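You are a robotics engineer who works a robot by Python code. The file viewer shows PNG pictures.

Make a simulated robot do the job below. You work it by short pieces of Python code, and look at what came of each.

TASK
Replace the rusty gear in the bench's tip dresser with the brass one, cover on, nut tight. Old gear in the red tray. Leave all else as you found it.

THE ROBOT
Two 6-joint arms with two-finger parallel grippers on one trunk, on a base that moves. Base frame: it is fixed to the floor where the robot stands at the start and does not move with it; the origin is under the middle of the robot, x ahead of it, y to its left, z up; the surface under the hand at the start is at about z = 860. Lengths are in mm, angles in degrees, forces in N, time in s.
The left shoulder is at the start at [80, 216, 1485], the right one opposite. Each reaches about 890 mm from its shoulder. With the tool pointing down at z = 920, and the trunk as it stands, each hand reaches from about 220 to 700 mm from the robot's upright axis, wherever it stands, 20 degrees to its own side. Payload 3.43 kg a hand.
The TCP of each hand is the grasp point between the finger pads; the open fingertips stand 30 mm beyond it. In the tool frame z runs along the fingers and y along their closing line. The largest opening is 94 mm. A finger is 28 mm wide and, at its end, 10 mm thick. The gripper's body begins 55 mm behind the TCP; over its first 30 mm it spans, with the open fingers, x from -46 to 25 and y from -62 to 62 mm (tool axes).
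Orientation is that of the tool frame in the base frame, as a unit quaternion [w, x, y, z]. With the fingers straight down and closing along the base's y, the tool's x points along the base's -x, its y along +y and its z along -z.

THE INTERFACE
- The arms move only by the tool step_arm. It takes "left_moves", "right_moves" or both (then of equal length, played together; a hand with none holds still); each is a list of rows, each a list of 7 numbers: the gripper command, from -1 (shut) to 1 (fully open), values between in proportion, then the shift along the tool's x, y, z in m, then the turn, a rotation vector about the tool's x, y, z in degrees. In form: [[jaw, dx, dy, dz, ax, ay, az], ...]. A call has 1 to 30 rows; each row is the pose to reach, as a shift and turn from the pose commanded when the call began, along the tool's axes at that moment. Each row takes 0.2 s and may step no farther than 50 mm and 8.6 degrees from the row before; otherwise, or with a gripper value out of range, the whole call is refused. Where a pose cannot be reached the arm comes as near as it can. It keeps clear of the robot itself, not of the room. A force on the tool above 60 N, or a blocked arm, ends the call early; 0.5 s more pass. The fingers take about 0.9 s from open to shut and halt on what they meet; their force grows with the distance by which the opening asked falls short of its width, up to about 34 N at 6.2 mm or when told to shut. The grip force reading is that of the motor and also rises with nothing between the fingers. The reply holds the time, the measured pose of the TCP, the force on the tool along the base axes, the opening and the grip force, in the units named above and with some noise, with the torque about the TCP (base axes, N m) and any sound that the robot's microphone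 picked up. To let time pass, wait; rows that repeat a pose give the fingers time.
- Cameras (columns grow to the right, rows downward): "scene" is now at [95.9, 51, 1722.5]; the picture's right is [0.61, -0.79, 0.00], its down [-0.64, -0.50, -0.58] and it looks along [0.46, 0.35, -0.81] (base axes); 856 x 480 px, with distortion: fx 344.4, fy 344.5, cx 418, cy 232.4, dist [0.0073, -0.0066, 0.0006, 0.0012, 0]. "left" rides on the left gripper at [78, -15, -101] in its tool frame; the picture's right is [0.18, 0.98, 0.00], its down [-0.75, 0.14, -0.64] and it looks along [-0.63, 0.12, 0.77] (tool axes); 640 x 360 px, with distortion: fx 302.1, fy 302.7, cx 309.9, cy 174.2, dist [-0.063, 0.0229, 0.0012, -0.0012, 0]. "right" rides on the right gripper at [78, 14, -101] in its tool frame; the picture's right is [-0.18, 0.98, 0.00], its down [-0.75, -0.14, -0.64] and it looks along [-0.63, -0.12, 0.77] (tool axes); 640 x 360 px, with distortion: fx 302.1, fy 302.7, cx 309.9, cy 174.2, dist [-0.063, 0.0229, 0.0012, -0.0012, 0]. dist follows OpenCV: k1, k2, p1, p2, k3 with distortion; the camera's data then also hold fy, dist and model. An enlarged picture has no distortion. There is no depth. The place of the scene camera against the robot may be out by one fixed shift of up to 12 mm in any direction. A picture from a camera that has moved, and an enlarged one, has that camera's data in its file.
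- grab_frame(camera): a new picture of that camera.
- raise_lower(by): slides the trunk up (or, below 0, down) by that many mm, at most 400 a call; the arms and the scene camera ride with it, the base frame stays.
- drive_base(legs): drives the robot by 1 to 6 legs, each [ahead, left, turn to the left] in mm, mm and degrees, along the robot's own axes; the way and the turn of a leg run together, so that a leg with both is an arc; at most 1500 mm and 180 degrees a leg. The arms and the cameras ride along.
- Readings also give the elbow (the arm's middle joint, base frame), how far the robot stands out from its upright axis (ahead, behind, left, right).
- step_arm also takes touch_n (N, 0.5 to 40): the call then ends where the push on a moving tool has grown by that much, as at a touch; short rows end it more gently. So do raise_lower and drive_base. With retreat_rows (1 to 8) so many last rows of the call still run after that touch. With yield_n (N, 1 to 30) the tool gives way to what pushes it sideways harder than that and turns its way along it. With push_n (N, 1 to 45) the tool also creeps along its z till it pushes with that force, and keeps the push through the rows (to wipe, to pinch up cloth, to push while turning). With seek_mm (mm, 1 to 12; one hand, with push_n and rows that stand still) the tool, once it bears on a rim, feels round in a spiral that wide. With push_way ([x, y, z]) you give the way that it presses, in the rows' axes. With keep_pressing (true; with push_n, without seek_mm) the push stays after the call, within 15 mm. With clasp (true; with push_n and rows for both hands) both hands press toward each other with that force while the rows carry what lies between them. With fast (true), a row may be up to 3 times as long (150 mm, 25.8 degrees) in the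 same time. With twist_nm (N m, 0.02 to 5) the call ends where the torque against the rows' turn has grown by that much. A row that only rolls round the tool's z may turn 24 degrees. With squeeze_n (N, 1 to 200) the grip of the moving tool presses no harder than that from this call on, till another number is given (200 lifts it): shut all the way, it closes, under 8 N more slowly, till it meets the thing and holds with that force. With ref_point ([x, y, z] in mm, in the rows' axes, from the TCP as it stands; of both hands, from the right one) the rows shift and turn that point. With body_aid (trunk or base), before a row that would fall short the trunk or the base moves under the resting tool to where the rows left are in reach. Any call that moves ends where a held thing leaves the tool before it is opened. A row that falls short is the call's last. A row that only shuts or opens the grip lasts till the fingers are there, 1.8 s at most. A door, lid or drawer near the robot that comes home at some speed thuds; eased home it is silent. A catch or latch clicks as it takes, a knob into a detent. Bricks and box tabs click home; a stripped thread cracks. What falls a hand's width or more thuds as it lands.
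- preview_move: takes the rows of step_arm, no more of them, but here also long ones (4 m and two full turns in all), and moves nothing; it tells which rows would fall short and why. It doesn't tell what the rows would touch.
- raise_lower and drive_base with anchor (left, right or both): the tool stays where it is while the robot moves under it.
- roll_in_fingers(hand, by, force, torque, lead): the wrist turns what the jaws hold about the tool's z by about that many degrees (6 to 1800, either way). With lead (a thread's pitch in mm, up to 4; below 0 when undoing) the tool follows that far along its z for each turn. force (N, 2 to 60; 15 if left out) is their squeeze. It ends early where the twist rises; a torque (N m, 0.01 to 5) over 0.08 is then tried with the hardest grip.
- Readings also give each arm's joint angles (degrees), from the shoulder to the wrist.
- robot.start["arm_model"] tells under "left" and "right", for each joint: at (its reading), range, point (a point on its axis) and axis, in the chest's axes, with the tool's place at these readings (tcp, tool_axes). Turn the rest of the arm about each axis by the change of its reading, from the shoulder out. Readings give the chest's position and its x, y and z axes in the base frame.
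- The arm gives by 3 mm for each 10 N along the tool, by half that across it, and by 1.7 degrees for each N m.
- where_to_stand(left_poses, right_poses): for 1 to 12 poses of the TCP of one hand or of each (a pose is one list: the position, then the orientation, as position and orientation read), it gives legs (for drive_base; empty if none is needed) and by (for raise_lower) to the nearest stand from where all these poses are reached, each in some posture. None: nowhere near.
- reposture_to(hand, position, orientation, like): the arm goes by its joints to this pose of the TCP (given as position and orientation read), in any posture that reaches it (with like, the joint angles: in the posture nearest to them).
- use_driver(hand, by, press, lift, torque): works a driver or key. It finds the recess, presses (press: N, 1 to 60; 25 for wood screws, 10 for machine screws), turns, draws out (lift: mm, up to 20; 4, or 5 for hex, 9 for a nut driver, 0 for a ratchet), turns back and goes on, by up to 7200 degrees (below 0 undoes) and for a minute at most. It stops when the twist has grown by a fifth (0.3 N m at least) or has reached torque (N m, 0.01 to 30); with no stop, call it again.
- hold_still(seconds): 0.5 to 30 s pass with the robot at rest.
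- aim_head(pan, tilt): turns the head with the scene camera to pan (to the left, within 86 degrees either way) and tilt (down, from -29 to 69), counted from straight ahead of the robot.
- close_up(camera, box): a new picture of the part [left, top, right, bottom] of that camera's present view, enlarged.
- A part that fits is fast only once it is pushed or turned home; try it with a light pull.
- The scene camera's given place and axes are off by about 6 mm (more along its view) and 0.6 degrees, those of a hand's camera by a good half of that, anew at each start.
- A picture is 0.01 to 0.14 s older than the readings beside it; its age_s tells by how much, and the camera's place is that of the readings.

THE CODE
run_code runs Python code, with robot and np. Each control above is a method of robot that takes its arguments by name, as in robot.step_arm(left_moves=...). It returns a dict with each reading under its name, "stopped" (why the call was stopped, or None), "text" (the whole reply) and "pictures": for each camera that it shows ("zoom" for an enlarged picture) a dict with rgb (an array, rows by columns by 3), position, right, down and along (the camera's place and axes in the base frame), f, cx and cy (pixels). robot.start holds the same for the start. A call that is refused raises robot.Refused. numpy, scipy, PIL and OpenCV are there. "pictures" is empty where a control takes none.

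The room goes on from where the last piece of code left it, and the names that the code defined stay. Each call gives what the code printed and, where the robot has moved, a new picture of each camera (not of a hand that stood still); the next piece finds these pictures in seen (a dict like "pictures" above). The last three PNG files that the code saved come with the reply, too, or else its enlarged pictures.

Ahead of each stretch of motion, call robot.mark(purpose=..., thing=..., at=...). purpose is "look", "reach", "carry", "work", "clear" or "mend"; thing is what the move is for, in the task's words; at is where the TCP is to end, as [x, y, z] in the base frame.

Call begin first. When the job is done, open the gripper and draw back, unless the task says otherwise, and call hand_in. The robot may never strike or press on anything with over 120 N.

Request:
begin()

```text
The code runs in /workdir/runs/start0.
time_s: 0.0
left_position: [322.7, 381.3, 1011.7]
left_orientation: [0.0, -0.001, 1.0, 0.001]
left_contact_force: [-0.5, -0.3, -0.1]
left_torque: [-0.03, -0.03, -0.02]
left_opening: 93.8
left_gripper_force: 0.1
left_joint angles: [34.5, -7.7, 0.0, 122.0, 0.1, -114.3, -34.4]
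left_elbow: [68.0, 212.2, 1121.3]
right_position: [523.7, 96.0, 1033.5]
right_orientation: [0.0, 0.0, 1.0, -0.001]
right_contact_force: [-0.4, 0.4, -0.6]
right_torque: [-0.02, 0.01, 0.04]
right_opening: 94.1
right_gripper_force: 0.1
right_joint angles: [-35.1, 32.1, 0.0, 71.9, 0.0, -104.0, 35.1]
right_elbow: [263.9, -87.1, 1196.3]
trunk travel left (down, up): [-816.0, 24.0]
robot x, y, heading: [0.1, -1.6, -0.1]
stands out: [576.0, 332.0, 444.0, 313.0]
chest position: [0.6, -0.1, 1485.6]
chest axes: [[1.0, 0.0, -0.0002], [0.0, 1.0, -0.0001], [0.0002, 0.0001, 1.0]]
head pan, tilt: [37.7, 54.5]
at 0 s; pictures: scene, right, left
```

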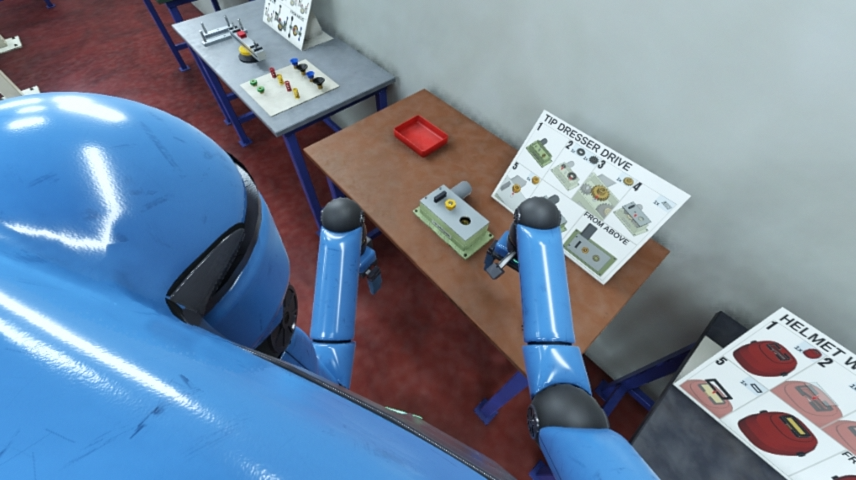

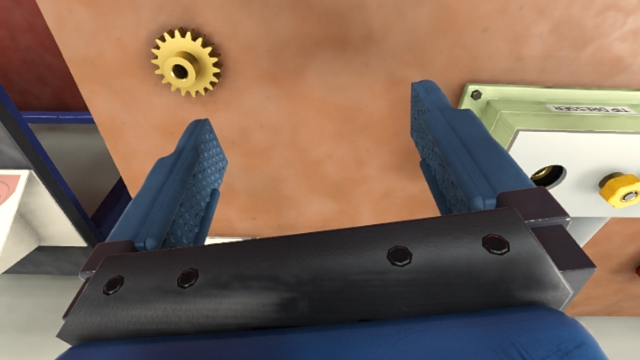

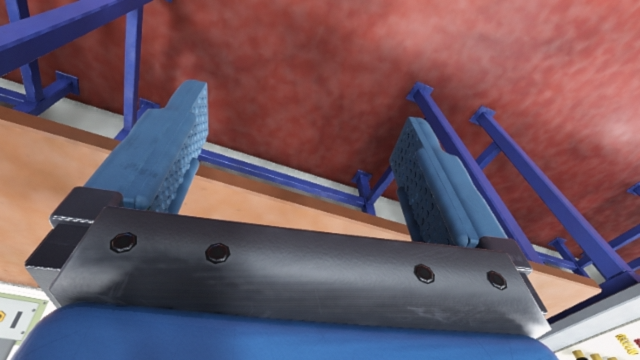

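```python
from PIL import Image
import json
print(robot.start.keys())
print(robot.start['arm_model'])
for k,v in robot.start['pictures'].items():
    print(k,{a:b for a,b in v.items() if a!='rgb'})
def zoom(cam,box,name):
    r=robot.close_up(camera=cam,box=box)
    p=r['pictures']['zoom']
    Image.fromarray(np.array(p['rgb']).astype(np.uint8)).save(name)
    return p
z1=zoom('scene',[480,100,700,290],'z1.png')
z2=zoom('scene',[400,165,520,270],'z2.png')
print(z1['rgb'].shape,{a:b for a,b in z1.items() if a!='rgb'})
```

```text
dict_keys(['stopped', 'text', 'time_s', 'left_position', 'left_orientation', 'left_contact_force', 'left_torque', 'left_opening', 'left_gripper_force', 'left_joint angles', 'left_elbow', 'right_position', 'right_orientation', 'right_contact_force', 'right_torque', 'right_opening', 'right_gripper_force', 'right_joint angles', 'right_elbow', 'trunk travel left (down, up)', 'robot x, y, heading', 'stands out', 'chest position', 'chest axes', 'head pan, tilt', 'pictures', 'arm_model'])
{'left': {'at': [34.49, -7.68, 0.0, 121.98, 0.05, -114.28, -34.35], 'range': [[-107.0, 107.0], [-66.0, 124.0], [0.0, 0.0], [2.0, 147.0], [-164.0, 164.0], [-115.0, 115.0], [-172.0, 172.0]], 'point': [[79.7, 215.5, 102.1], [79.7, 215.5, 0.2], [67.8, 207.3, -107.5], [70.1, 208.8, -363.9], [159.0, 269.9, -355.8], [321.2, 381.4, -266.9], [321.2, 381.3, -336.9]], 'axis': [[-0.0002, -0.0001, 1.0], [0.5663, -0.8242, 0.0], [0.0, 0.0, 0.0], [0.5663, -0.8242, 0.0], [-0.7511, -0.5161, -0.4116], [0.566, -0.8244, 0.0009], [-0.0009, 0.0005, 1.0]], 'slides': [False, False, False, False, False, False, False], 'tcp': [321.4, 381.3, -471.9], 'tool_axes': [[-1.0, -0.002, -0.0009], [-0.002, 1.0, -0.0005], [0.0009, -0.0005, -1.0]]}, 'right': {'at': [-35.1, 32.07, 0.0, 71.91, 0.0, -103.98,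 35.1], 'range': [[-107.0, 107.0], [-66.0, 124.0], [0.0, 0.0], [2.0, 147.0], [-164.0, 164.0], [-115.0, 115.0], [-172.0, 172.0]], 'point': [[79.7, -215.8, 102.1], [79.7, -215.8, 0.2], [127.0, -182.6, -91.9], [262.9, -87.1, -287.2], [350.9, -25.2, -298.5], [522.3, 95.3, -246.3], [522.4, 95.3, -316.3]], 'axis': [[0.0002, 0.0001, -1.0], [0.575, -0.8182, 0.0], [0.0, 0.0, 0.0], [0.575, -0.8182, 0.0], [0.7939, 0.5579, 0.2418], [0.575, -0.8182, 0.0001], [0.0003, 0.0001, -1.0]], 'slides': [False, False, False, False, False, False, False], 'tcp': [522.4, 95.3, -451.3], 'tool_axes': [[-1.0, 0.0, -0.0003], [0.0, 1.0, 0.0001], [0.0003, 0.0001, -1.0]]}}
scene {'position': array([  95.9,   51. , 1722.5]), 'right': array([ 0.612 , -0.7908,  0.    ]), 'down': array([-0.6443, -0.4986, -0.5798]), 'along': array([ 0.4585,  0.3549, -0.8147]), 'f': 344.4, 'cx': 418.0, 'cy': 232.4, 'fy': 344.5, 'dist': array([ 0.0073, -0.0066,  0.0006,  0.0012,  0.    ]), 'model': 'radial', 'age_s': 0.041}
right {'position': array([ 444.3,  110.6, 1133.9]), 'right': array([1.846e-01, 9.828e-01, 2.000e-04]), 'down': array([ 0.7527, -0.1415,  0.643 ]), 'along': array([ 0.632 , -0.1186, -0.7659]), 'f': 302.1, 'cx': 309.9, 'cy': 174.2, 'fy': 302.7, 'dist': array([-0.063 ,  0.0229,  0.0012, -0.0012,  0.    ]), 'model': 'radial', 'age_s': 0.026}
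left {'position': array([ 245.3,  366.4, 1112.6]), 'right': array([-0.1876,  0.9822,  0.    ]), 'down': array([0.7532, 0.1438, 0.6419]), 'along': array([ 0.6305,  0.1204, -0.7668]), 'f': 302.1, 'cx': 309.9, 'cy': 174.2, 'fy': 302.7, 'dist': array([-0.063 ,  0.0229,  0.0012, -0.0012,  0.    ]), 'model': 'radial', 'age_s': 0.027}
(479, 856, 3) {'position': array([  95.9,   51. , 1722.5]), 'right': array([ 0.612 , -0.7908,  0.    ]), 'down': array([-0.6443, -0.4986, -0.5798]), 'along': array([ 0.4585,  0.3549, -0.8147]), 'f': 869.7, 'cx': -4.7, 'cy': 333.8, 'age_s': 0.041}
at 0 s; pictures: z1.png, z2.png
```

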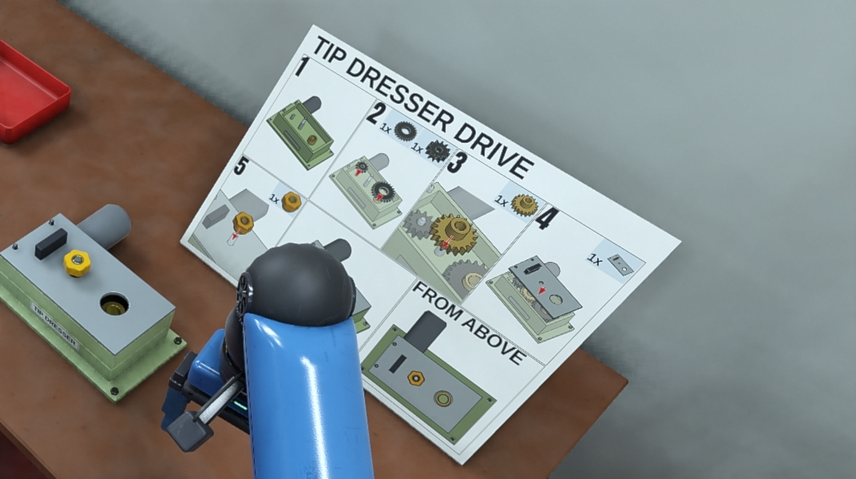

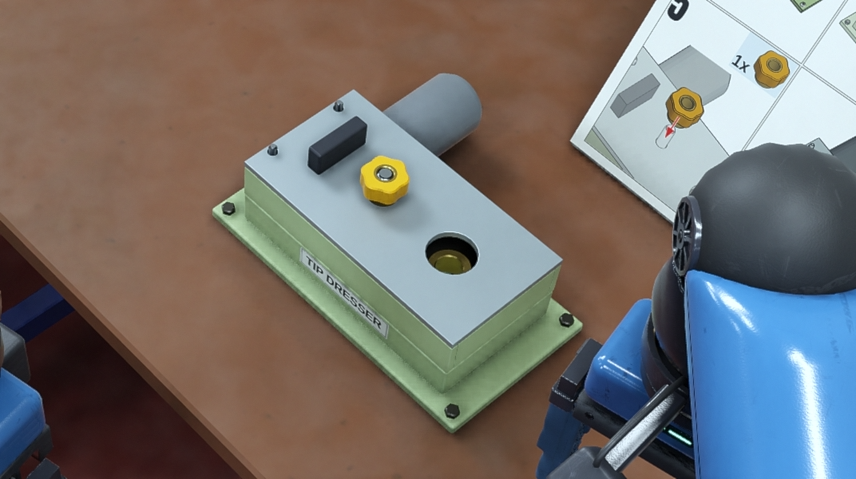

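```python
z3=zoom('scene',[515,125,615,195],'z3.png')
z4=zoom('scene',[565,160,685,245],'z4.png')
z5=zoom('scene',[550,210,650,285],'z5.png')
```

```text
at 0 s; pictures: z3.png, z4.png, z5.png
```

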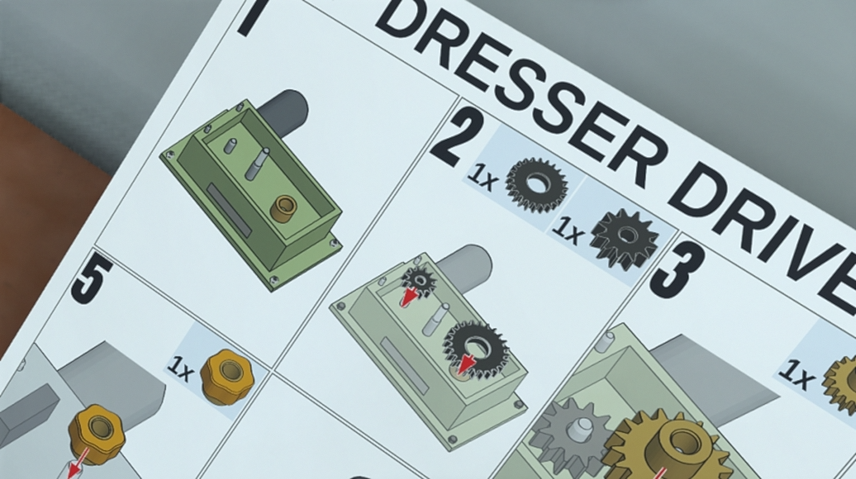

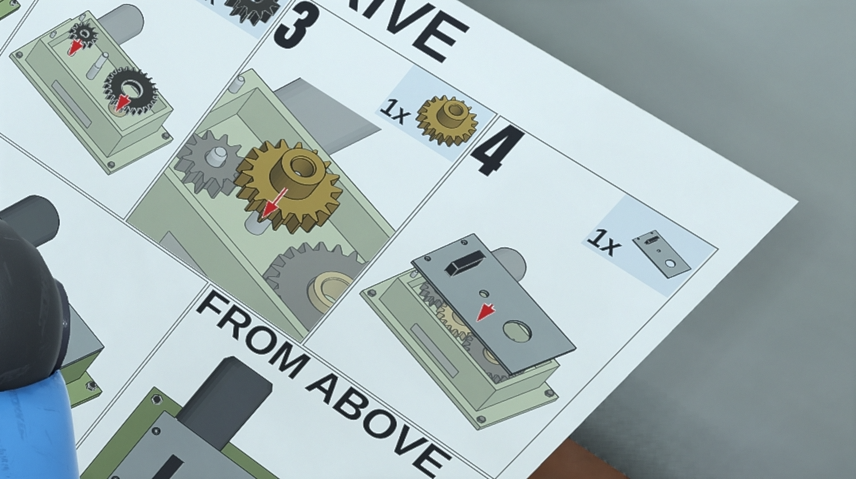

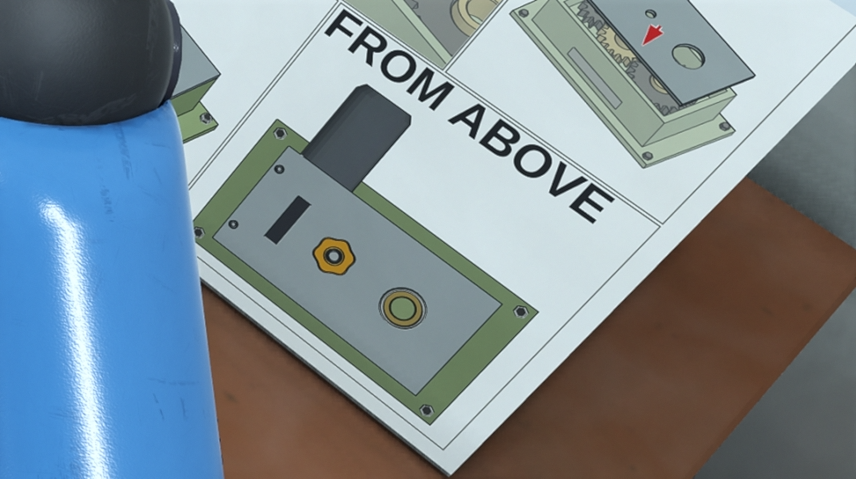

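```python
z6=zoom('right',[130,15,250,110],'z6.png')
z7=zoom('right',[450,70,640,230],'z7.png')
z8=zoom('scene',[415,180,485,230],'z8.png')
for z in (z2,z6,z7,z8): print(z['rgb'].shape,{a:b for a,b in z.items() if a!='rgb'})
```

```text
(479, 856, 3) {'position': array([  95.9,   51. , 1722.5]), 'right': array([ 0.612 , -0.7908,  0.    ]), 'down': array([-0.6443, -0.4986, -0.5798]), 'along': array([ 0.4585,  0.3549, -0.8147]), 'f': 1571.5, 'cx': 236.7, 'cy': 307.6, 'age_s': 0.041}
(358, 640, 3) {'position': array([ 444.3,  110.6, 1133.9]), 'right': array([1.846e-01, 9.828e-01, 2.000e-04]), 'down': array([ 0.7527, -0.1415,  0.643 ]), 'along': array([ 0.632 , -0.1186, -0.7659]), 'f': 1083.8, 'cx': 760.7, 'cy': 589.3, 'age_s': 0.026}
(358, 640, 3) {'position': array([ 444.3,  110.6, 1133.9]), 'right': array([1.846e-01, 9.828e-01, 2.000e-04]), 'down': array([ 0.7527, -0.1415,  0.643 ]), 'along': array([ 0.632 , -0.1186, -0.7659]), 'f': 646.5, 'cx': -110.3, 'cy': 234.5, 'age_s': 0.026}
(479, 856, 3) {'position': array([  95.9,   51. , 1722.5]), 'right': array([ 0.612 , -0.7908,  0.    ]), 'down': array([-0.6443, -0.4986, -0.5798]), 'along': array([ 0.4585,  0.3549, -0.8147]), 'f': 3304.5, 'cx': 121.4, 'cy': 502.4, 'age_s': 0.041}
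at 0 s; pictures: z6.png, z7.png, z8.png
```

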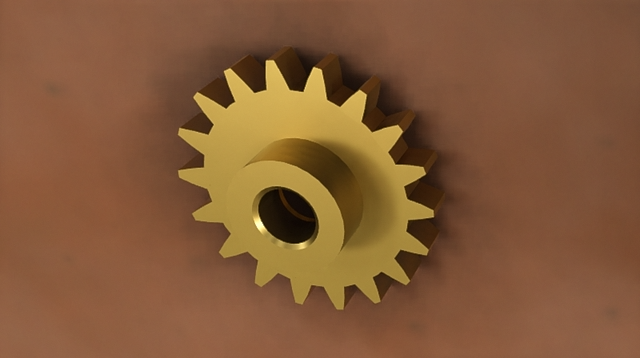

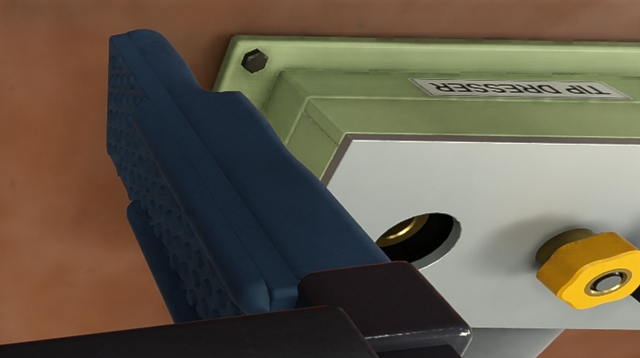

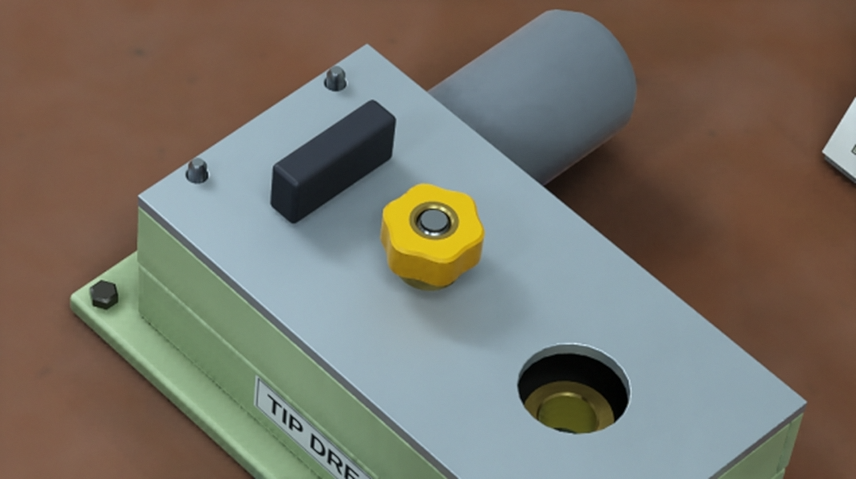

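```python
import cv2
from scipy.spatial.transform import Rotation as Rot
np.set_printoptions(precision=2,suppress=True,linewidth=160)
def ray(p,u,v):
    f=p['f'];fy=p.get('fy',f)
    if 'dist' in p and p['dist'] is not None:
        K=np.array([[f,0,p['cx']],[0,fy,p['cy']],[0,0,1.]])
        x,y=cv2.undistortPoints(np.array([[[u,v]]],float),K,np.array(p['dist'],float))[0,0]
    else: x,y=(u-p['cx'])/f,(v-p['cy'])/fy
    d=np.array(p['right'])*x+np.array(p['down'])*y+np.array(p['along'])
    return np.array(p['position'],float),d/np.linalg.norm(d)
def onz(p,u,v,z):
    o,d=ray(p,u,v);return o+d*(z-o[2])/d[2]
def tri(*obs):
    A=np.zeros((3,3));b=np.zeros(3);rs=[ray(*o) for o in obs]
    for o,d in rs:
        M=np.eye(3)-np.outer(d,d);A+=M;b+=M@o
    X=np.linalg.solve(A,b)
    return X,np.array([np.linalg.norm(np.cross(X-o,d)) for o,d in rs])
def proj(p,X):
    X=np.atleast_2d(np.array(X,float))-np.array(p['position'])
    x=X@np.array(p['right']);y=X@np.array(p['down']);z=X@np.array(p['along'])
    x=x/z;y=y/z
    if 'dist' in p:
        k1,k2,p1,p2,k3=p['dist'];r2=x*x+y*y;s=1+k1*r2+k2*r2*r2+k3*r2**3
        x,y=x*s+2*p1*x*y+p2*(r2+2*x*x),y*s+p1*(r2+2*y*y)+2*p2*x*y
    return np.stack([p['f']*x+p['cx'],p.get('fy',p['f'])*y+p['cy']],1)
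S0=robot.start['pictures']['scene'];R0=robot.start['pictures']['right'];L0=robot.start['pictures']['left']
print('stud top',tri((z8,434,219),(z7,609,283)))
print('corner',tri((z2,454,346),(z7,352,139)))
print('bolt',tri((z2,452,409),(z7,254,62)))
print('plate corner',tri((z2,453,430),(z7,233,40)))
for zc in (912,916,920):
    print(zc,[onz(z2,u,v,zc) for u,v in [(454,346),(562,260),(353,89),(244,162)]])
print('table',[onz(S0,u,v,860) for u,v in [(304,149),(424,89),(669,251),(524,372)]])
print('tray',[onz(S0,u,v,885) for u,v in [(393,129),(417,114),(448,137),(422,153)]])
print('sheet',[onz(S0,u,v,860) for u,v in [(491,196),(604,284)]])
print('gear',onz(z6,286,215,885),onz(z6,306,184,870))
```

```text
stud top (array([693.07, 384.49, 929.72]), array([4.27, 4.27]))
corner (array([632.8 , 287.36, 882.22]), array([1.97, 1.97]))
bolt (array([644.03, 286.11, 786.97]), array([1.44, 1.44]))
plate corner (array([635.66, 278.54, 774.98]), array([2.65, 2.65]))
912 [array([611.59, 279.2 , 912.  ]), array([710.74, 260.77, 912.  ]), array([751.12, 454.82, 912.  ]), array([650.84, 474.28, 912.  ])]
916 [array([609.05, 278.07, 916.  ]), array([707.7 , 259.73, 916.  ]), array([747.89, 452.83, 916.  ]), array([648.1 , 472.19, 916.  ])]
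920 [array([606.5 , 276.94, 920.  ]), array([704.67, 258.69, 920.  ]), array([744.65, 450.84, 920.  ]), array([645.36, 470.11, 920.  ])]
table [array([622.71, 994.5 , 860.  ]), array([1204.59,  876.39,  860.  ]), array([ 981.13, -199.28,  860.  ]), array([413.19, -22.21, 860.  ])]
tray [array([889.93, 785.74, 885.  ]), array([1018.56,  770.37,  885.  ]), array([979.38, 594.02, 885.  ]), array([851.01, 617.5 , 885.  ])]
sheet [array([846.97, 325.87, 860.  ]), array([757.91, -87.71, 860.  ])]
gear [517.65 -15.4  885.  ] [515.9  -14.74 870.  ]
at 0 s; pictures: none, as the robot has not moved
```

```python
print('right cam: corner',onz(z7,352,139,914),onz(z7,636,145,914),'bolt',onz(z7,254,62,869),'stud',onz(z7,609,283,936))
print('scene: corner',onz(z2,454,346,914),'bolt',onz(z2,452,409,869),'stud',onz(z8,434,219,936))
def Rdown(yaw): # tool down, turned by yaw about base z
    return Rot.from_euler('z',yaw,degrees=True)*Rot.from_matrix(np.diag([-1.,1,-1]))
def quat(R):
    q=R.as_quat();return [float(q[3]),float(q[0]),float(q[1]),float(q[2])]
def Rq(q): return Rot.from_quat([q[1],q[2],q[3],q[0]])
q=quat(Rdown(-11))
r=robot.where_to_stand(left_poses=[[920,670,905]+q,[920,670,980]+q,[690,410,950]+q,[690,410,1020]+q,[680,365,920]+q],right_poses=[[680,365,920]+q,[680,365,1030]+q,[517,-15,900]+q,[517,-15,1000]+q])
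print(r['text'] if 'text' in r else r)
z9=zoom('scene',[330,280,630,480],'z9.png')
z10=zoom('scene',[370,95,470,170],'z10.png')
```

```text
right cam: corner [611.08 265.19 914.  ] [634.92 377.02 914.  ] bolt [595.55 244.26 869.  ] stud [690.86 376.58 936.  ]
scene: corner [610.32 278.63 914.  ] bolt [597.49 265.74 869.  ] stud [683.64 382.94 936.  ]
legs: [[300.0, 375.0, 0.0], [0.0, 0.0, -15.0]]
by: 0.0
at 0 s; pictures: scene, z9.png, z10.png
```

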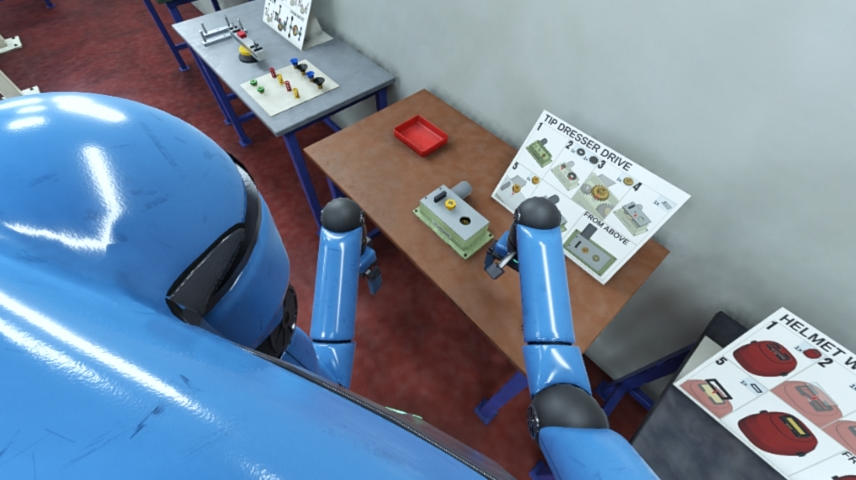

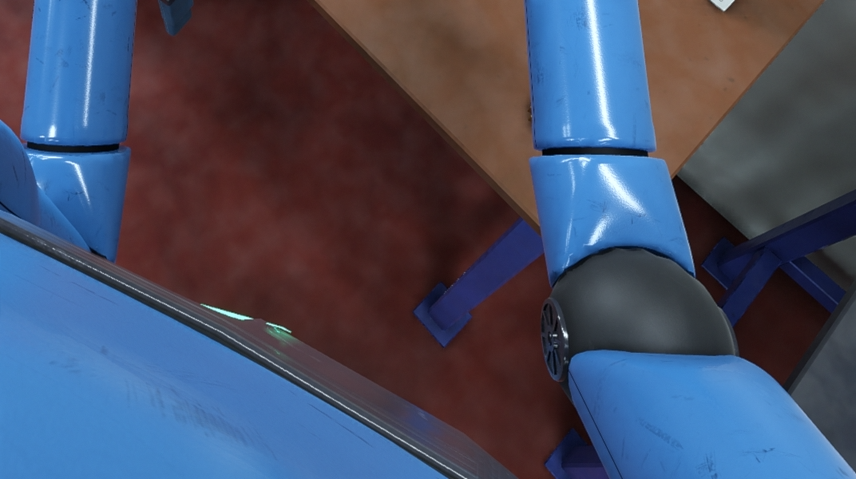

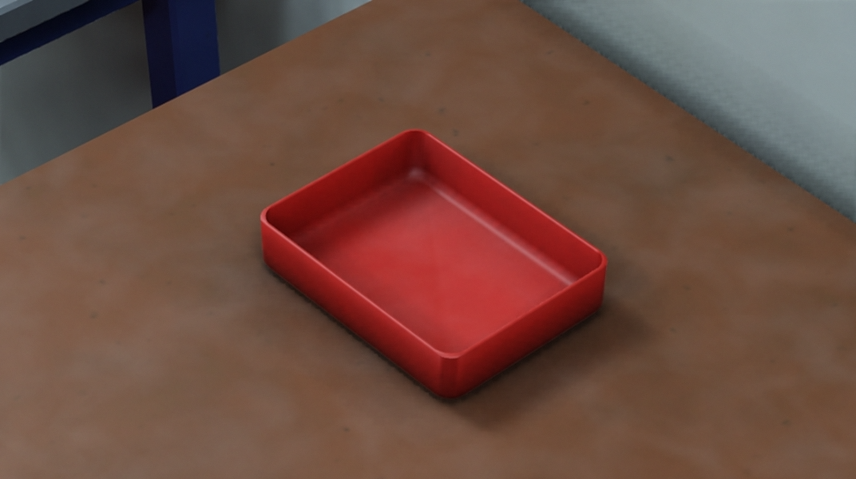

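```python
print([onz(z9,u,v,0) for u,v in [(414,312),(440,283),(470,316),(445,346),(546,465),(573,430)]])
print([onz(S0,u,v,0) for u,v in [(244,142),(228,122)]])
print([onz(L0,u,v,0) for u,v in [(420,92),(483,116),(362,180),(66,82)]])
print('tray rim',[onz(z10,u,v,892) for u,v in [(258,213),(415,125),(612,260),(449,362)]], onz(z10,449,400,860))
```

```text
[array([445.29,   4.9 ,   0.  ]), array([517.74,  -7.59,   0.  ]), array([503.58, -81.37,   0.  ]), array([432.59, -70.11,   0.  ]), array([ 384.2 , -299.44,    0.  ]), array([ 458.18, -313.42,   -0.  ])]
[array([ 923.47, 2353.68,    0.  ]), array([ 992.3 , 2657.18,    0.  ])]
[array([662.05, 889.88,   0.  ]), array([ 708.45, 1198.74,    0.  ]), array([1148.51,  798.41,    0.  ]), array([ 874.86, -488.63,    0.  ])]
tray rim [array([887.01, 780.83, 892.  ]), array([1010.31,  759.13,  892.  ]), array([979.86, 591.35, 892.  ]), array([852.87, 613.34, 892.  ])] [856.68 615.74 860.  ]
at 0 s; pictures: none, as the robot has not moved
```

```python
robot.mark(purpose='reach',thing='tip dresser',at=[786,456,1033])
r=robot.drive_base(legs=[[188,529,-15]])
print(r['text'])
robot.mark(purpose='look',thing='tip dresser',at=[float(x) for x in r['right_position']])
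r=robot.aim_head(pan=3,tilt=62)
print(r['text'])
last=r
```

```text
time_s: 3.4
left_position: [650.3, 773.0, 1012.0]
left_orientation: [0.001, 0.128, 0.992, 0.0]
left_contact_force: [-0.6, 0.3, 0.8]
left_torque: [0.02, 0.02, -0.01]
left_opening: 93.8
left_gripper_force: 0.0
left_joint angles: [34.5, -7.7, 0.0, 121.9, 0.1, -114.2, -34.3]
left_elbow: [364.0, 671.8, 1118.7]
right_position: [772.5, 446.5, 1033.7]
right_orientation: [0.0, 0.128, 0.992, 0.001]
right_contact_force: [-1.4, 0.0, 0.4]
right_torque: [0.03, -0.06, 0.0]
right_opening: 94.1
right_gripper_force: 0.0
right_joint angles: [-35.1, 32.1, 0.0, 71.9, 0.0, -104.0, 35.1]
right_elbow: [475.8, 334.1, 1199.3]
trunk travel left (down, up): [-816.0, 24.0]
robot x, y, heading: [243.6, 483.3, -14.8]
stands out: [575.0, 363.0, 442.0, 339.0]
chest position: [241.6, 486.0, 1485.1]
chest axes: [[0.9672, -0.254, 0.0006], [0.254, 0.9672, 0.0015], [-0.001, -0.0013, 1.0]]
head pan, tilt: [37.7, 54.5]
time_s: 4.8
left_position: [651.2, 774.4, 1012.1]
left_orientation: [0.0, 0.128, 0.992, 0.0]
left_contact_force: [-0.2, 0.1, 0.1]
left_torque: [-0.01, -0.01, 0.0]
left_opening: 93.8
left_gripper_force: 0.0
left_joint angles: [34.5, -7.7, 0.0, 121.9, 0.1, -114.2, -34.3]
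left_elbow: [364.0, 671.8, 1118.7]
right_position: [774.2, 448.7, 1032.5]
right_orientation: [0.0, 0.128, 0.992, 0.0]
right_contact_force: [-0.1, -0.1, 0.4]
right_torque: [0.0, -0.04, 0.02]
right_opening: 94.1
right_gripper_force: 0.1
right_joint angles: [-35.1, 32.1, 0.0, 71.9, 0.0, -104.0, 35.1]
right_elbow: [476.3, 337.8, 1197.0]
trunk travel left (down, up): [-816.0, 24.0]
robot x, y, heading: [243.8, 483.6, -14.8]
stands out: [576.0, 363.0, 443.0, 339.0]
chest position: [244.5, 488.5, 1484.9]
chest axes: [[0.9673, -0.2537, -0.0001], [0.2537, 0.9673, 0.0001], [0.0001, -0.0001, 1.0]]
head pan, tilt: [3.1, 61.9]
at 5 s; pictures: scene, right, left
```

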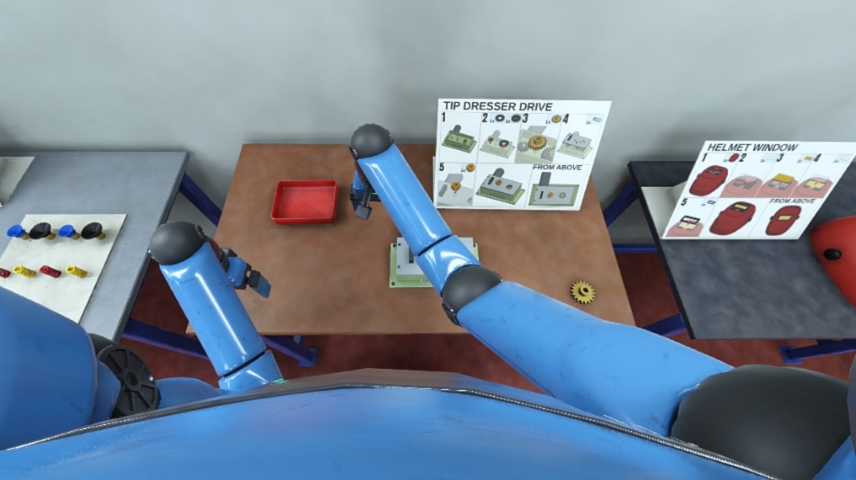

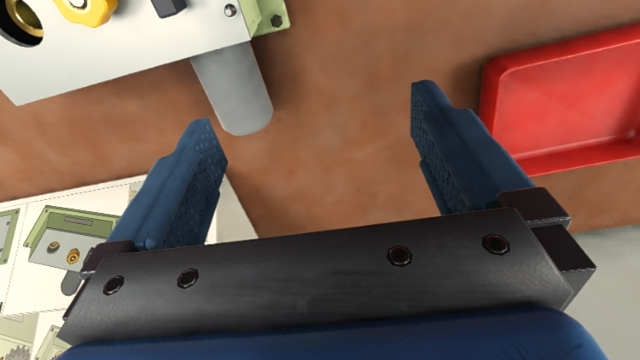

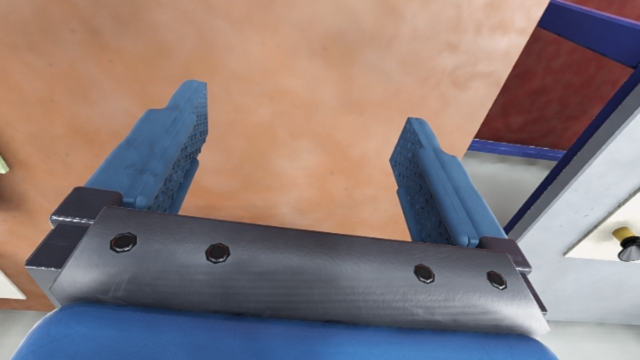

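```python
S1=seen['scene'];R1=seen['right'];L1=seen['left']
a1=zoom('right',[0,0,130,73],'a1.png')
a2=zoom('right',[140,0,310,95],'a2.png')
a3=zoom('scene',[425,95,625,215],'a3.png')
for z in (S1,a1,a2): print({a:b for a,b in z.items() if a!='rgb'})
print(tri((z7,609,283),(R1,77,1)))
print(onz(S1,583,292,872))
```

```text
{'position': array([ 344.5,  465.8, 1712.5]), 'right': array([-0.2 , -0.98, -0.  ]), 'down': array([-0.86,  0.18, -0.47]), 'along': array([ 0.46, -0.09, -0.88]), 'f': 344.4, 'cx': 418.0, 'cy': 232.4, 'fy': 344.5, 'dist': array([ 0.01, -0.01,  0.  ,  0.  ,  0.  ]), 'model': 'radial', 'age_s': 0.027}
{'position': array([ 702.4,  482.8, 1134.3]), 'right': array([ 0.43,  0.9 , -0.  ]), 'down': array([ 0.69, -0.33,  0.64]), 'along': array([ 0.58, -0.28, -0.77]), 'f': 1383.5, 'cx': 1481.4, 'cy': 833.5, 'age_s': 0.045}
{'position': array([ 702.4,  482.8, 1134.3]), 'right': array([ 0.43,  0.9 , -0.  ]), 'down': array([ 0.69, -0.33,  0.64]), 'along': array([ 0.58, -0.28, -0.77]), 'f': 1077.1, 'cx': 632.1, 'cy': 641.7, 'age_s': 0.045}
(array([673.19, 355.7 , 951.35]), array([1.3, 1.3]))
[532.58   2.18 872.  ]
at 5 s; pictures: a1.png, a2.png, a3.png
```

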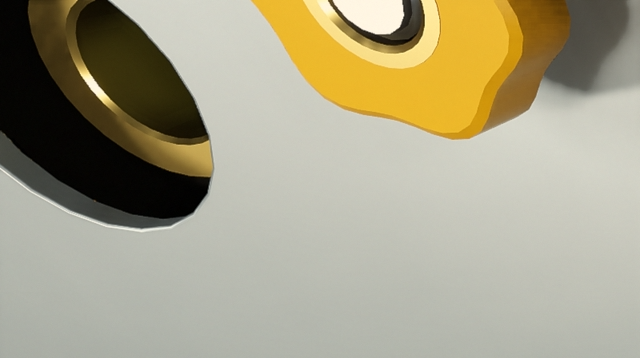

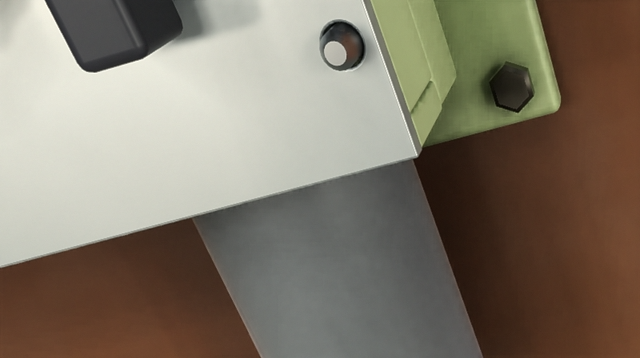

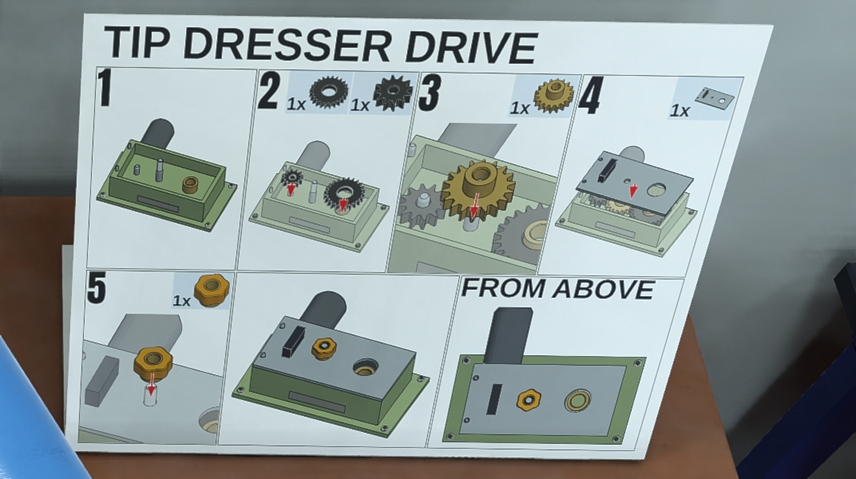

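```python
np.set_printoptions(precision=3,suppress=True,linewidth=160)
for i in range(3):
    g=robot.grab_frame(camera='right');print(list(g.keys()),g['text'],g['pictures']['right']['position'],g['pictures']['right']['along'])
c=onz(z8,434,220,951)
for u,v in [(421,184),(468,193),(484,233),(445,262),(395,251),(383,212)]:
    d=onz(z8,u,v,951)-c;print(np.degrees(np.arctan2(d[1],d[0]))%60,np.linalg.norm(d))
c=onz(a1,370,3,951);print(c)
for u,v in [(465,135),(338,100),(520,40)]:
    d=onz(a1,u,v,950)-c;print(np.degrees(np.arctan2(d[1],d[0]))%60,np.linalg.norm(d))
A=onz(a2,416,157,930);B=onz(R1,17,105,930);print(A,B,np.linalg.norm(A-B),np.degrees(np.arctan2(*(A-B)[:2])))
print('pin',onz(a2,342,45,930))
print('corner',onz(z7,352,139,930))
```

```text
['stopped', 'text', 'taken', 'pictures'] taken [ 702.4  482.8 1134.3] [ 0.58  -0.275 -0.767]
['stopped', 'text', 'taken', 'pictures'] taken [ 702.4  482.8 1134.3] [ 0.58  -0.275 -0.767]
['stopped', 'text', 'taken', 'pictures'] taken [ 702.4  482.8 1134.3] [ 0.58  -0.275 -0.767]
50.224738159251906 14.825025636557196
52.213737380698134 15.462046166460425
48.63859516267402 15.79639504581238
46.01873910861164 16.76231008485066
52.239461522203925 17.510269552976627
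56.02315904547041 15.74201807548018
[673.682 354.646 951.   ]
49.31833601933363 14.66713387770743
51.13562131532666 14.242273506710475
50.0007205958635 15.528046029001148
[737.564 422.946 930.   ] [698.51  236.561 930.   ] 190.43304477087918 11.834204252449739
pin [716.995 421.392 930.   ]
corner [598.945 253.938 930.   ]
at 5 s; pictures: none, as the robot has not moved
```

```python
st=robot.start
CH=np.array(st['chest axes']).T
MOUNT={}
def camR(p): return Rot.from_matrix(np.array([p['right'],p['down'],p['along']]).T)
for h in ('left','right'):
    m=st['arm_model'][h];Rt=Rot.from_matrix(CH@np.array(m['tool_axes']).T);pt=np.array(st['chest position'])+CH@np.array(m['tcp'])
    p=st['pictures'][h]
    MOUNT[h]=(Rt.inv().apply(p['position']-pt),Rt.inv()*camR(p));print(h,MOUNT[h][0],MOUNT[h][1].as_matrix().T)
def pose(h,p=None):
    if p is None: p=robot.grab_frame(camera=h)['pictures'][h]
    Rt=camR(p)*MOUNT[h][1].inv()
    return np.array(p['position'])-Rt.apply(MOUNT[h][0]),Rt
def yaw_of(R):
    y=R.apply([0,1,0]);return np.degrees(np.arctan2(-y[0],y[1]))
cmd={h:pose(h) for h in ('left','right')}
jaw={'left':1.0,'right':1.0}
def J(mm): return float(np.clip(mm/47-1,-1,1))
def sync(h): cmd[h]=pose(h)
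def rows_of(h,poses,jaws):
    p0,R0_=cmd[h];rows=[]
    for (p,R),j in zip(poses,jaws):
        rows.append([float(j)]+[float(x) for x in R0_.inv().apply(np.array(p,float)-p0)/1000]+[float(x) for x in (R0_.inv()*R).as_rotvec(degrees=True)])
    return rows
def plan(h,pts,R=None,j=None,step=35,astep=7,rad=25,nmin=2,jspan=(0,1),rspan=(0,1),n=None):
    p0,Ra=cmd[h];Rb=Ra if R is None else R
    P=[p0]+[np.array(p,float) for p in pts];D=[P[0]]
    for i in range(1,len(P)-1):
        a,b,c=P[i-1],P[i],P[i+1];la,lc=np.linalg.norm(b-a),np.linalg.norm(c-b)
        s=b+(a-b)/la*min(rad,la/2);e=b+(c-b)/lc*min(rad*2,lc/2)
        D+=[(1-t)**2*s+2*t*(1-t)*b+t*t*e for t in np.linspace(0,1,12)]
    D.append(P[-1]);D=np.array(D)
    L=np.r_[0,np.cumsum(np.linalg.norm(np.diff(D,axis=0),axis=1))]
    rv=(Ra.inv()*Rb).as_rotvec(degrees=True)
    if n is None: n=int(max(nmin,np.ceil(1.34*L[-1]/step),np.ceil(1.34*np.linalg.norm(rv)/astep/(rspan[1]-rspan[0]))))
    t=np.arange(1,n+1)/n;a=.25
    s=np.where(t<a,t*t/(2*a*(1-a)),np.where(t>1-a,1-(1-t)**2/(2*a*(1-a)),(t-a/2)/(1-a)))
    sp=lambda x,w:float(np.clip((x-w[0])/(w[1]-w[0]),0,1))
    poses=[(np.array([np.interp(x*L[-1],L,D[:,k]) for k in range(3)]),Ra*Rot.from_rotvec(rv*sp(x,rspan),degrees=True)) for x in s]
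    j0=jaw[h];j1=j0 if j is None else j
    return poses,[j1 if x>=jspan[0] else j0 for x in s]
def show(r,hands):
    print('t',r['time_s'],'stopped:',r['stopped'])
    known=set(st.keys())
    for k in r:
        if k not in known: print('  ',k,':',r[k])
    for h in hands:
        p,R=pose(h)
        print('  ',h,'pos',r[h+'_position'],'cam-tcp',p.round(1),'yaw %.2f'%yaw_of(R),'z',R.apply([0,0,1]).round(4),'F',r[h+'_contact_force'],'T',r[h+'_torque'],'open',r[h+'_opening'],'grip',r[h+'_gripper_force'],'q',r[h+'_joint angles'])
def run(plans,preview=False,**kw):
    global last
    args={h+'_moves':rows_of(h,*pl) for h,pl in plans.items()}
    if preview:
        r=robot.preview_move(**args);print(r['text']);return r
    r=robot.step_arm(**args,**kw);last=r
    for h,pl in plans.items():
        cmd[h]=pl[0][-1];jaw[h]=pl[1][-1]
        if r['stopped'] or 'push_n' in kw or 'yield_n' in kw: sync(h)
    show(r,plans.keys());return r
def go(h,pts,R=None,j=None,preview=False,opts={},**kw):
    return run({h:plan(h,pts,R,j,**kw)},preview=preview,**opts)
def grip(h,j,n=1,**kw):
    return run({h:([cmd[h]]*n,[j]*n)},**kw)
print(cmd['right'][0])
robot.mark(purpose='reach',thing='nut',at=[673.5,355,1005])
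r=go('right',[[673.5,355,1005]],Rdown(-10),J(52))
```

```text
left [ 76.566 -14.659 -99.047] [[ 0.186  0.983 -0.001]
 [-0.754  0.142 -0.641]
 [-0.63   0.12   0.767]]
right [ 78.6    15.445 -99.722] [[-0.185  0.983 -0.   ]
 [-0.753 -0.142 -0.643]
 [-0.632 -0.119  0.766]]
[ 774.307  447.884 1034.444]
t 6.4 stopped: None
   right joints allow a turn about the tool's z of : [140.0, -190.0]
   right pos [670.6, 357.4, 1003.4] cam-tcp [ 673.3  357.6 1005.1] yaw -10.23 z [-0.002  0.005 -1.   ] F [0.1, -0.3, 0.0] T [0.01, 0.03, 0.02] open 51.8 grip 0.0 q [-28.2, 10.9, 0.0, 98.9, 0.2, -109.8, 23.7]
at 6 s; pictures: scene, right
```

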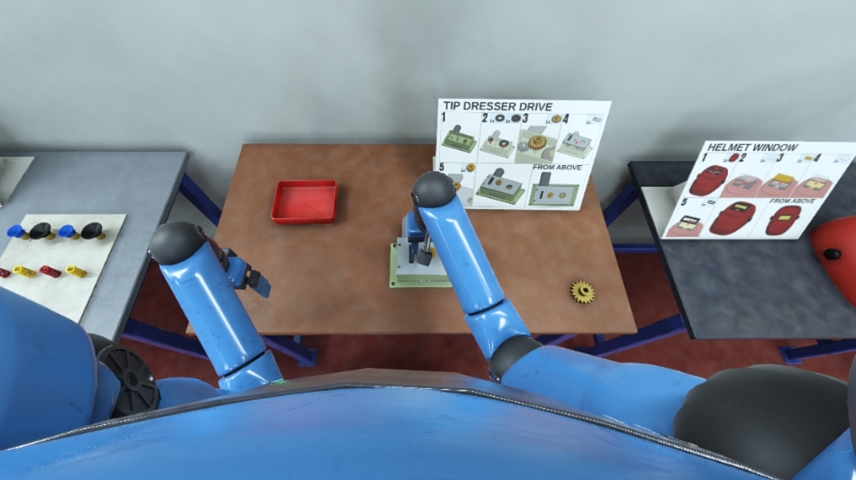

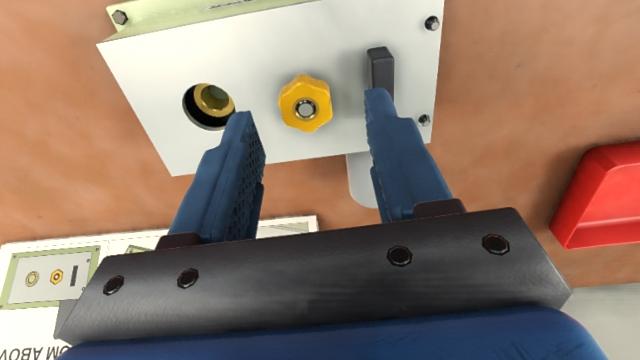

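```python
R2=seen['right'];S2=seen['scene']
b1=zoom('right',[215,65,405,172],'b1.png')
b2=zoom('right',[255,70,360,135],'b2.png')
b3=zoom('right',[340,0,460,150],'b3.png')
for z in (R2,b1,b2,b3): print({a:b for a,b in z.items() if a!='rgb'})
def big(p,box,name,s=4,marks=None):
    im=Image.fromarray(np.array(p['rgb']).astype(np.uint8)).crop(box);im=im.resize((im.width*s,im.height*s),Image.BICUBIC)
    if marks is not None:
        from PIL import ImageDraw
        d=ImageDraw.Draw(im)
        for u,v in marks:
            x,y=(u+.5-box[0])*s,(v+.5-box[1])*s;d.ellipse([x-1.5,y-1.5,x+1.5,y+1.5],fill=(255,0,255))
    im.save(name)
big(b1,(0,0,640,358),'b1.png',2)
print(last['text'])
```

```text
{'position': array([ 598.9,  386.3, 1105.1]), 'right': array([0.356, 0.934, 0.004]), 'down': array([ 0.717, -0.276,  0.64 ]), 'along': array([ 0.599, -0.225, -0.768]), 'f': 302.1, 'cx': 309.9, 'cy': 174.2, 'fy': 302.7, 'dist': array([-0.063,  0.023,  0.001, -0.001,  0.   ]), 'model': 'radial', 'age_s': 0.042}
{'position': array([ 598.9,  386.3, 1105.1]), 'right': array([0.356, 0.934, 0.004]), 'down': array([ 0.717, -0.276,  0.64 ]), 'along': array([ 0.599, -0.225, -0.768]), 'f': 997.1, 'cx': 319.0, 'cy': 365.5, 'age_s': 0.042}
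{'position': array([ 598.9,  386.3, 1105.1]), 'right': array([0.356, 0.934, 0.004]), 'down': array([ 0.717, -0.276,  0.64 ]), 'along': array([ 0.599, -0.225, -0.768]), 'f': 1642.9, 'cx': 332.8, 'cy': 571.3, 'age_s': 0.042}
{'position': array([ 598.9,  386.3, 1105.1]), 'right': array([0.356, 0.934, 0.004]), 'down': array([ 0.717, -0.276,  0.64 ]), 'along': array([ 0.599, -0.225, -0.768]), 'f': 694.9, 'cx': 106.5, 'cy': 413.9, 'age_s': 0.042}
time_s: 6.4
left_position: [651.4, 774.6, 1012.0]
left_orientation: [0.0, 0.128, 0.992, 0.0]
left_contact_force: [0.0, -0.6, 0.0]
left_torque: [-0.02, 0.01, 0.03]
left_opening: 93.8
left_gripper_force: 0.0
left_joint angles: [34.5, -7.7, 0.0, 121.9, 0.1, -114.2, -34.3]
left_elbow: [364.9, 673.0, 1123.6]
right_position: [670.6, 357.4, 1003.4]
right_orientation: [-0.002, 0.089, 0.996, 0.002]
right_contact_force: [0.1, -0.3, 0.0]
right_torque: [0.01, 0.03, 0.02]
right_opening: 51.8
right_gripper_force: 0.0
right_joint angles: [-28.2, 10.9, 0.0, 98.9, 0.2, -109.8, 23.7]
right_elbow: [369.9, 284.6, 1135.9]
right joints allow a turn about the tool's z of: [140.0, -190.0]
trunk travel left (down, up): [-816.0, 24.0]
robot x, y, heading: [243.8, 483.6, -14.8]
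stands out: [499.0, 363.0, 444.0, 339.0]
chest position: [244.8, 488.7, 1484.9]
chest axes: [[0.9673, -0.2537, -0.0002], [0.2537, 0.9673, -0.0001], [0.0002, 0.0, 1.0]]
head pan, tilt: [3.1, 61.9]
at 6 s; pictures: b2.png, b3.png, b1.png
```

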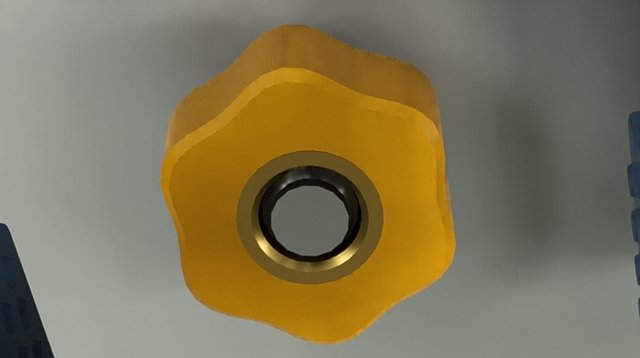

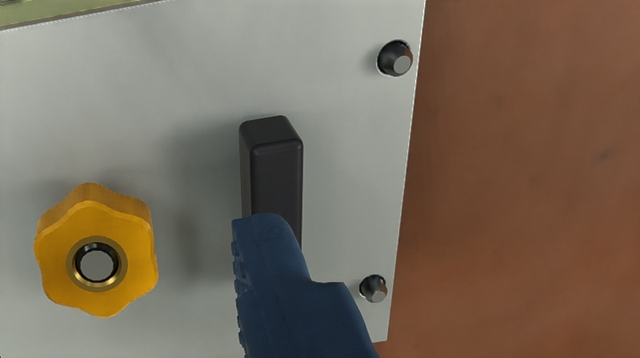

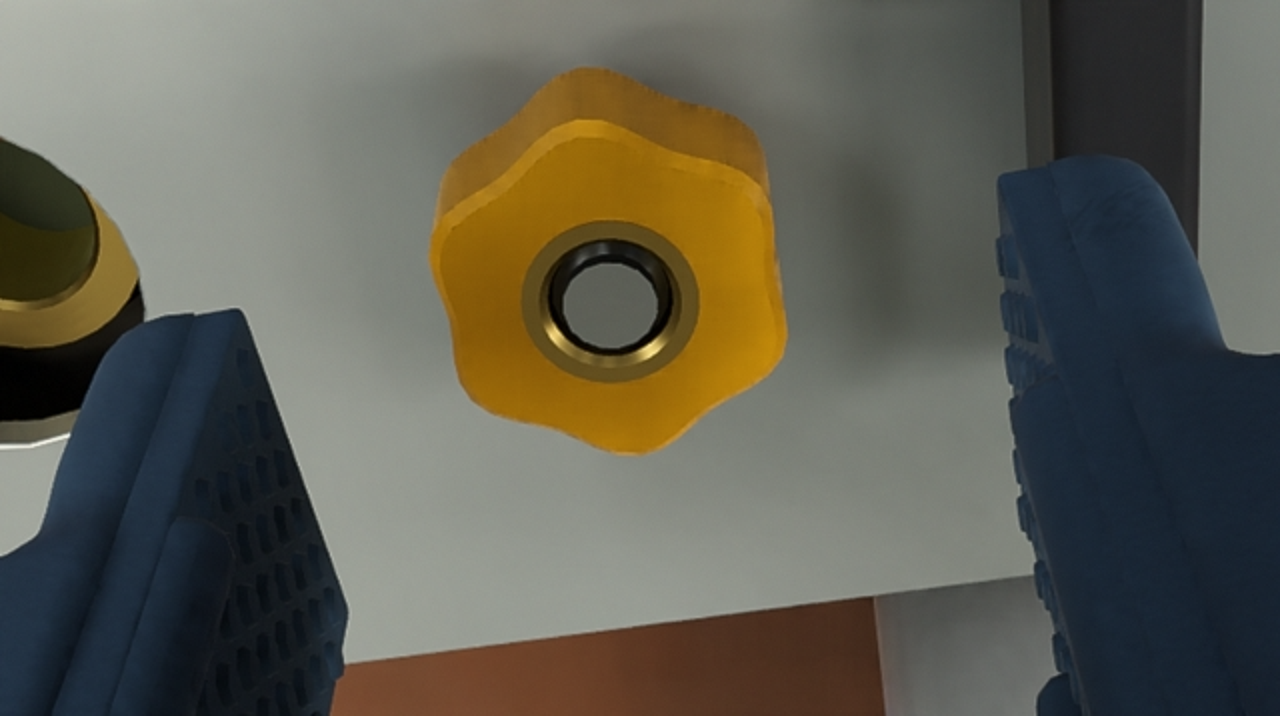

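```python
MOUNT['right']=(np.array([78.3,14.5,-100.8]),MOUNT['right'][1]);MOUNT['left']=(np.array([77.8,-14.7,-100.8]),MOUNT['left'][1])
print('stud',tri((b2,310,220),(a1,368,0)),tri((b2,310,220),(z7,609,283)))
print('pin top',tri((b3,378,295),(a2,335,53)))
print('pin hole',tri((b3,373,288),(a2,342,45)))
print('far left corner',tri((b3,387,340),(a2,416,157)))
print('far right corner',tri((R2,172,176),(R1,17,105)))
print('near right corner',tri((R2,96,44),(z7,352,139)))
print('bolt',tri((R2,119,17),(z7,254,62)))
def toolcam(p,h):
    pt,Rt=pose(h,p);q=dict(p);q['position']=Rt.inv().apply(p['position']-pt)
    for k in('right','down','along'):q[k]=Rt.inv().apply(p[k])
    return q
tb1=toolcam(b1,'right');tR1=toolcam(R1,'right');tz7=toolcam(z7,'right')
def ony(p,u,v,y):
    o,d=ray(p,u,v);return o+d*(y-o[1])/d[1]
def pair(p,a,b,w):
    o,d1=ray(p,*a);_,d2=ray(p,*b)
    t,res,_,_=np.linalg.lstsq(np.array([-d1,d2]).T,np.array([0,w,0.]),rcond=None)
    return o+t[0]*d1,o+t[1]*d2
print('tips 52',pair(tb1,(120,154),(499.5,87),51.8))
print('tips 94',pair(tR1,(208.5,118.5),(411.5,82.5),94.1))
print('far corner',onz(tb1,173,306,30),onz(tb1,120,154,30),onz(tb1,499.5,87,30),onz(tz7,109,37,30),onz(tz7,107,150,30))
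print(pose('right',R2)[0],pose('right',R1)[0],pose('left',L1)[0])
```

```text
stud (array([673.498, 355.886, 952.389]), array([0.207, 0.207])) (array([673.005, 356.246, 951.28 ]), array([0.858, 0.858]))
pin top (array([716.868, 422.004, 937.428]), array([0.117, 0.117]))
pin hole (array([716.91 , 422.129, 933.021]), array([0.208, 0.208]))
far left corner (array([737.082, 423.731, 932.316]), array([0.128, 0.128]))
far right corner (array([698.632, 236.891, 930.668]), array([0.324, 0.324]))
near right corner (array([601.401, 255.167, 928.012]), array([0.868, 0.868]))
bolt (array([594.566, 242.8  , 871.584]), array([0.494, 0.494]))
tips 52 (array([ 18.809, -24.403,  22.494]), array([18.929, 27.397, 22.551]))
tips 94 (array([ 17.459, -45.651,  24.587]), array([17.887, 48.446, 24.794]))
far corner [-12.759 -26.812  30.   ] [ 15.188 -26.771  30.   ] [15.343 28.176 30.   ] [15.153 49.569 30.   ] [-13.357  49.931  30.   ]
[ 673.197  358.6   1004.033] [ 774.254  448.874 1033.365] [ 652.439  775.201 1012.926]
at 6 s; pictures: none, as the robot has not moved
```

```python
print('handle',[onz(b3,u,v,z) for u,v,z in [(241,123,931.5),(287,116,931.5),(253,146,947),(302,141,947)]],[onz(a2,u,v,z) for u,v,z in [(84,73,947),(146,56,947),(183,32,931.5)]])
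sync('right')
robot.mark(purpose='reach',thing='nut',at=[675.2,354.1,966])
r=go('right',[[675.2,354.1,980]],Rdown(-10),J(42),step=12)
def nutview(name):
    return zoom('right',[235,85,385,169],name)
c1=nutview('c1.png')
```

```text
handle [array([660.648, 398.213, 931.5  ]), array([663.007, 408.915, 931.5  ]), array([660.971, 398.469, 947.   ]), array([663.805, 408.953, 947.   ])] [array([701.678, 387.497, 947.   ]), array([703.981, 397.975, 947.   ]), array([703.953, 399.005, 931.5  ])]
t 7.3 stopped: None
   right joints allow a turn about the tool's z of : [150.0, -190.0]
   right pos [674.4, 351.3, 980.2] cam-tcp [675.9 350.2 980.1] yaw -9.80 z [-0.    -0.003 -1.   ] F [0.1, 0.0, -0.9] T [0.04, -0.04, -0.02] open 41.7 grip 0.0 q [-27.5, 10.3, 0.0, 95.3, -0.2, -105.7, 22.5]
at 7 s; pictures: scene, right, c1.png
```

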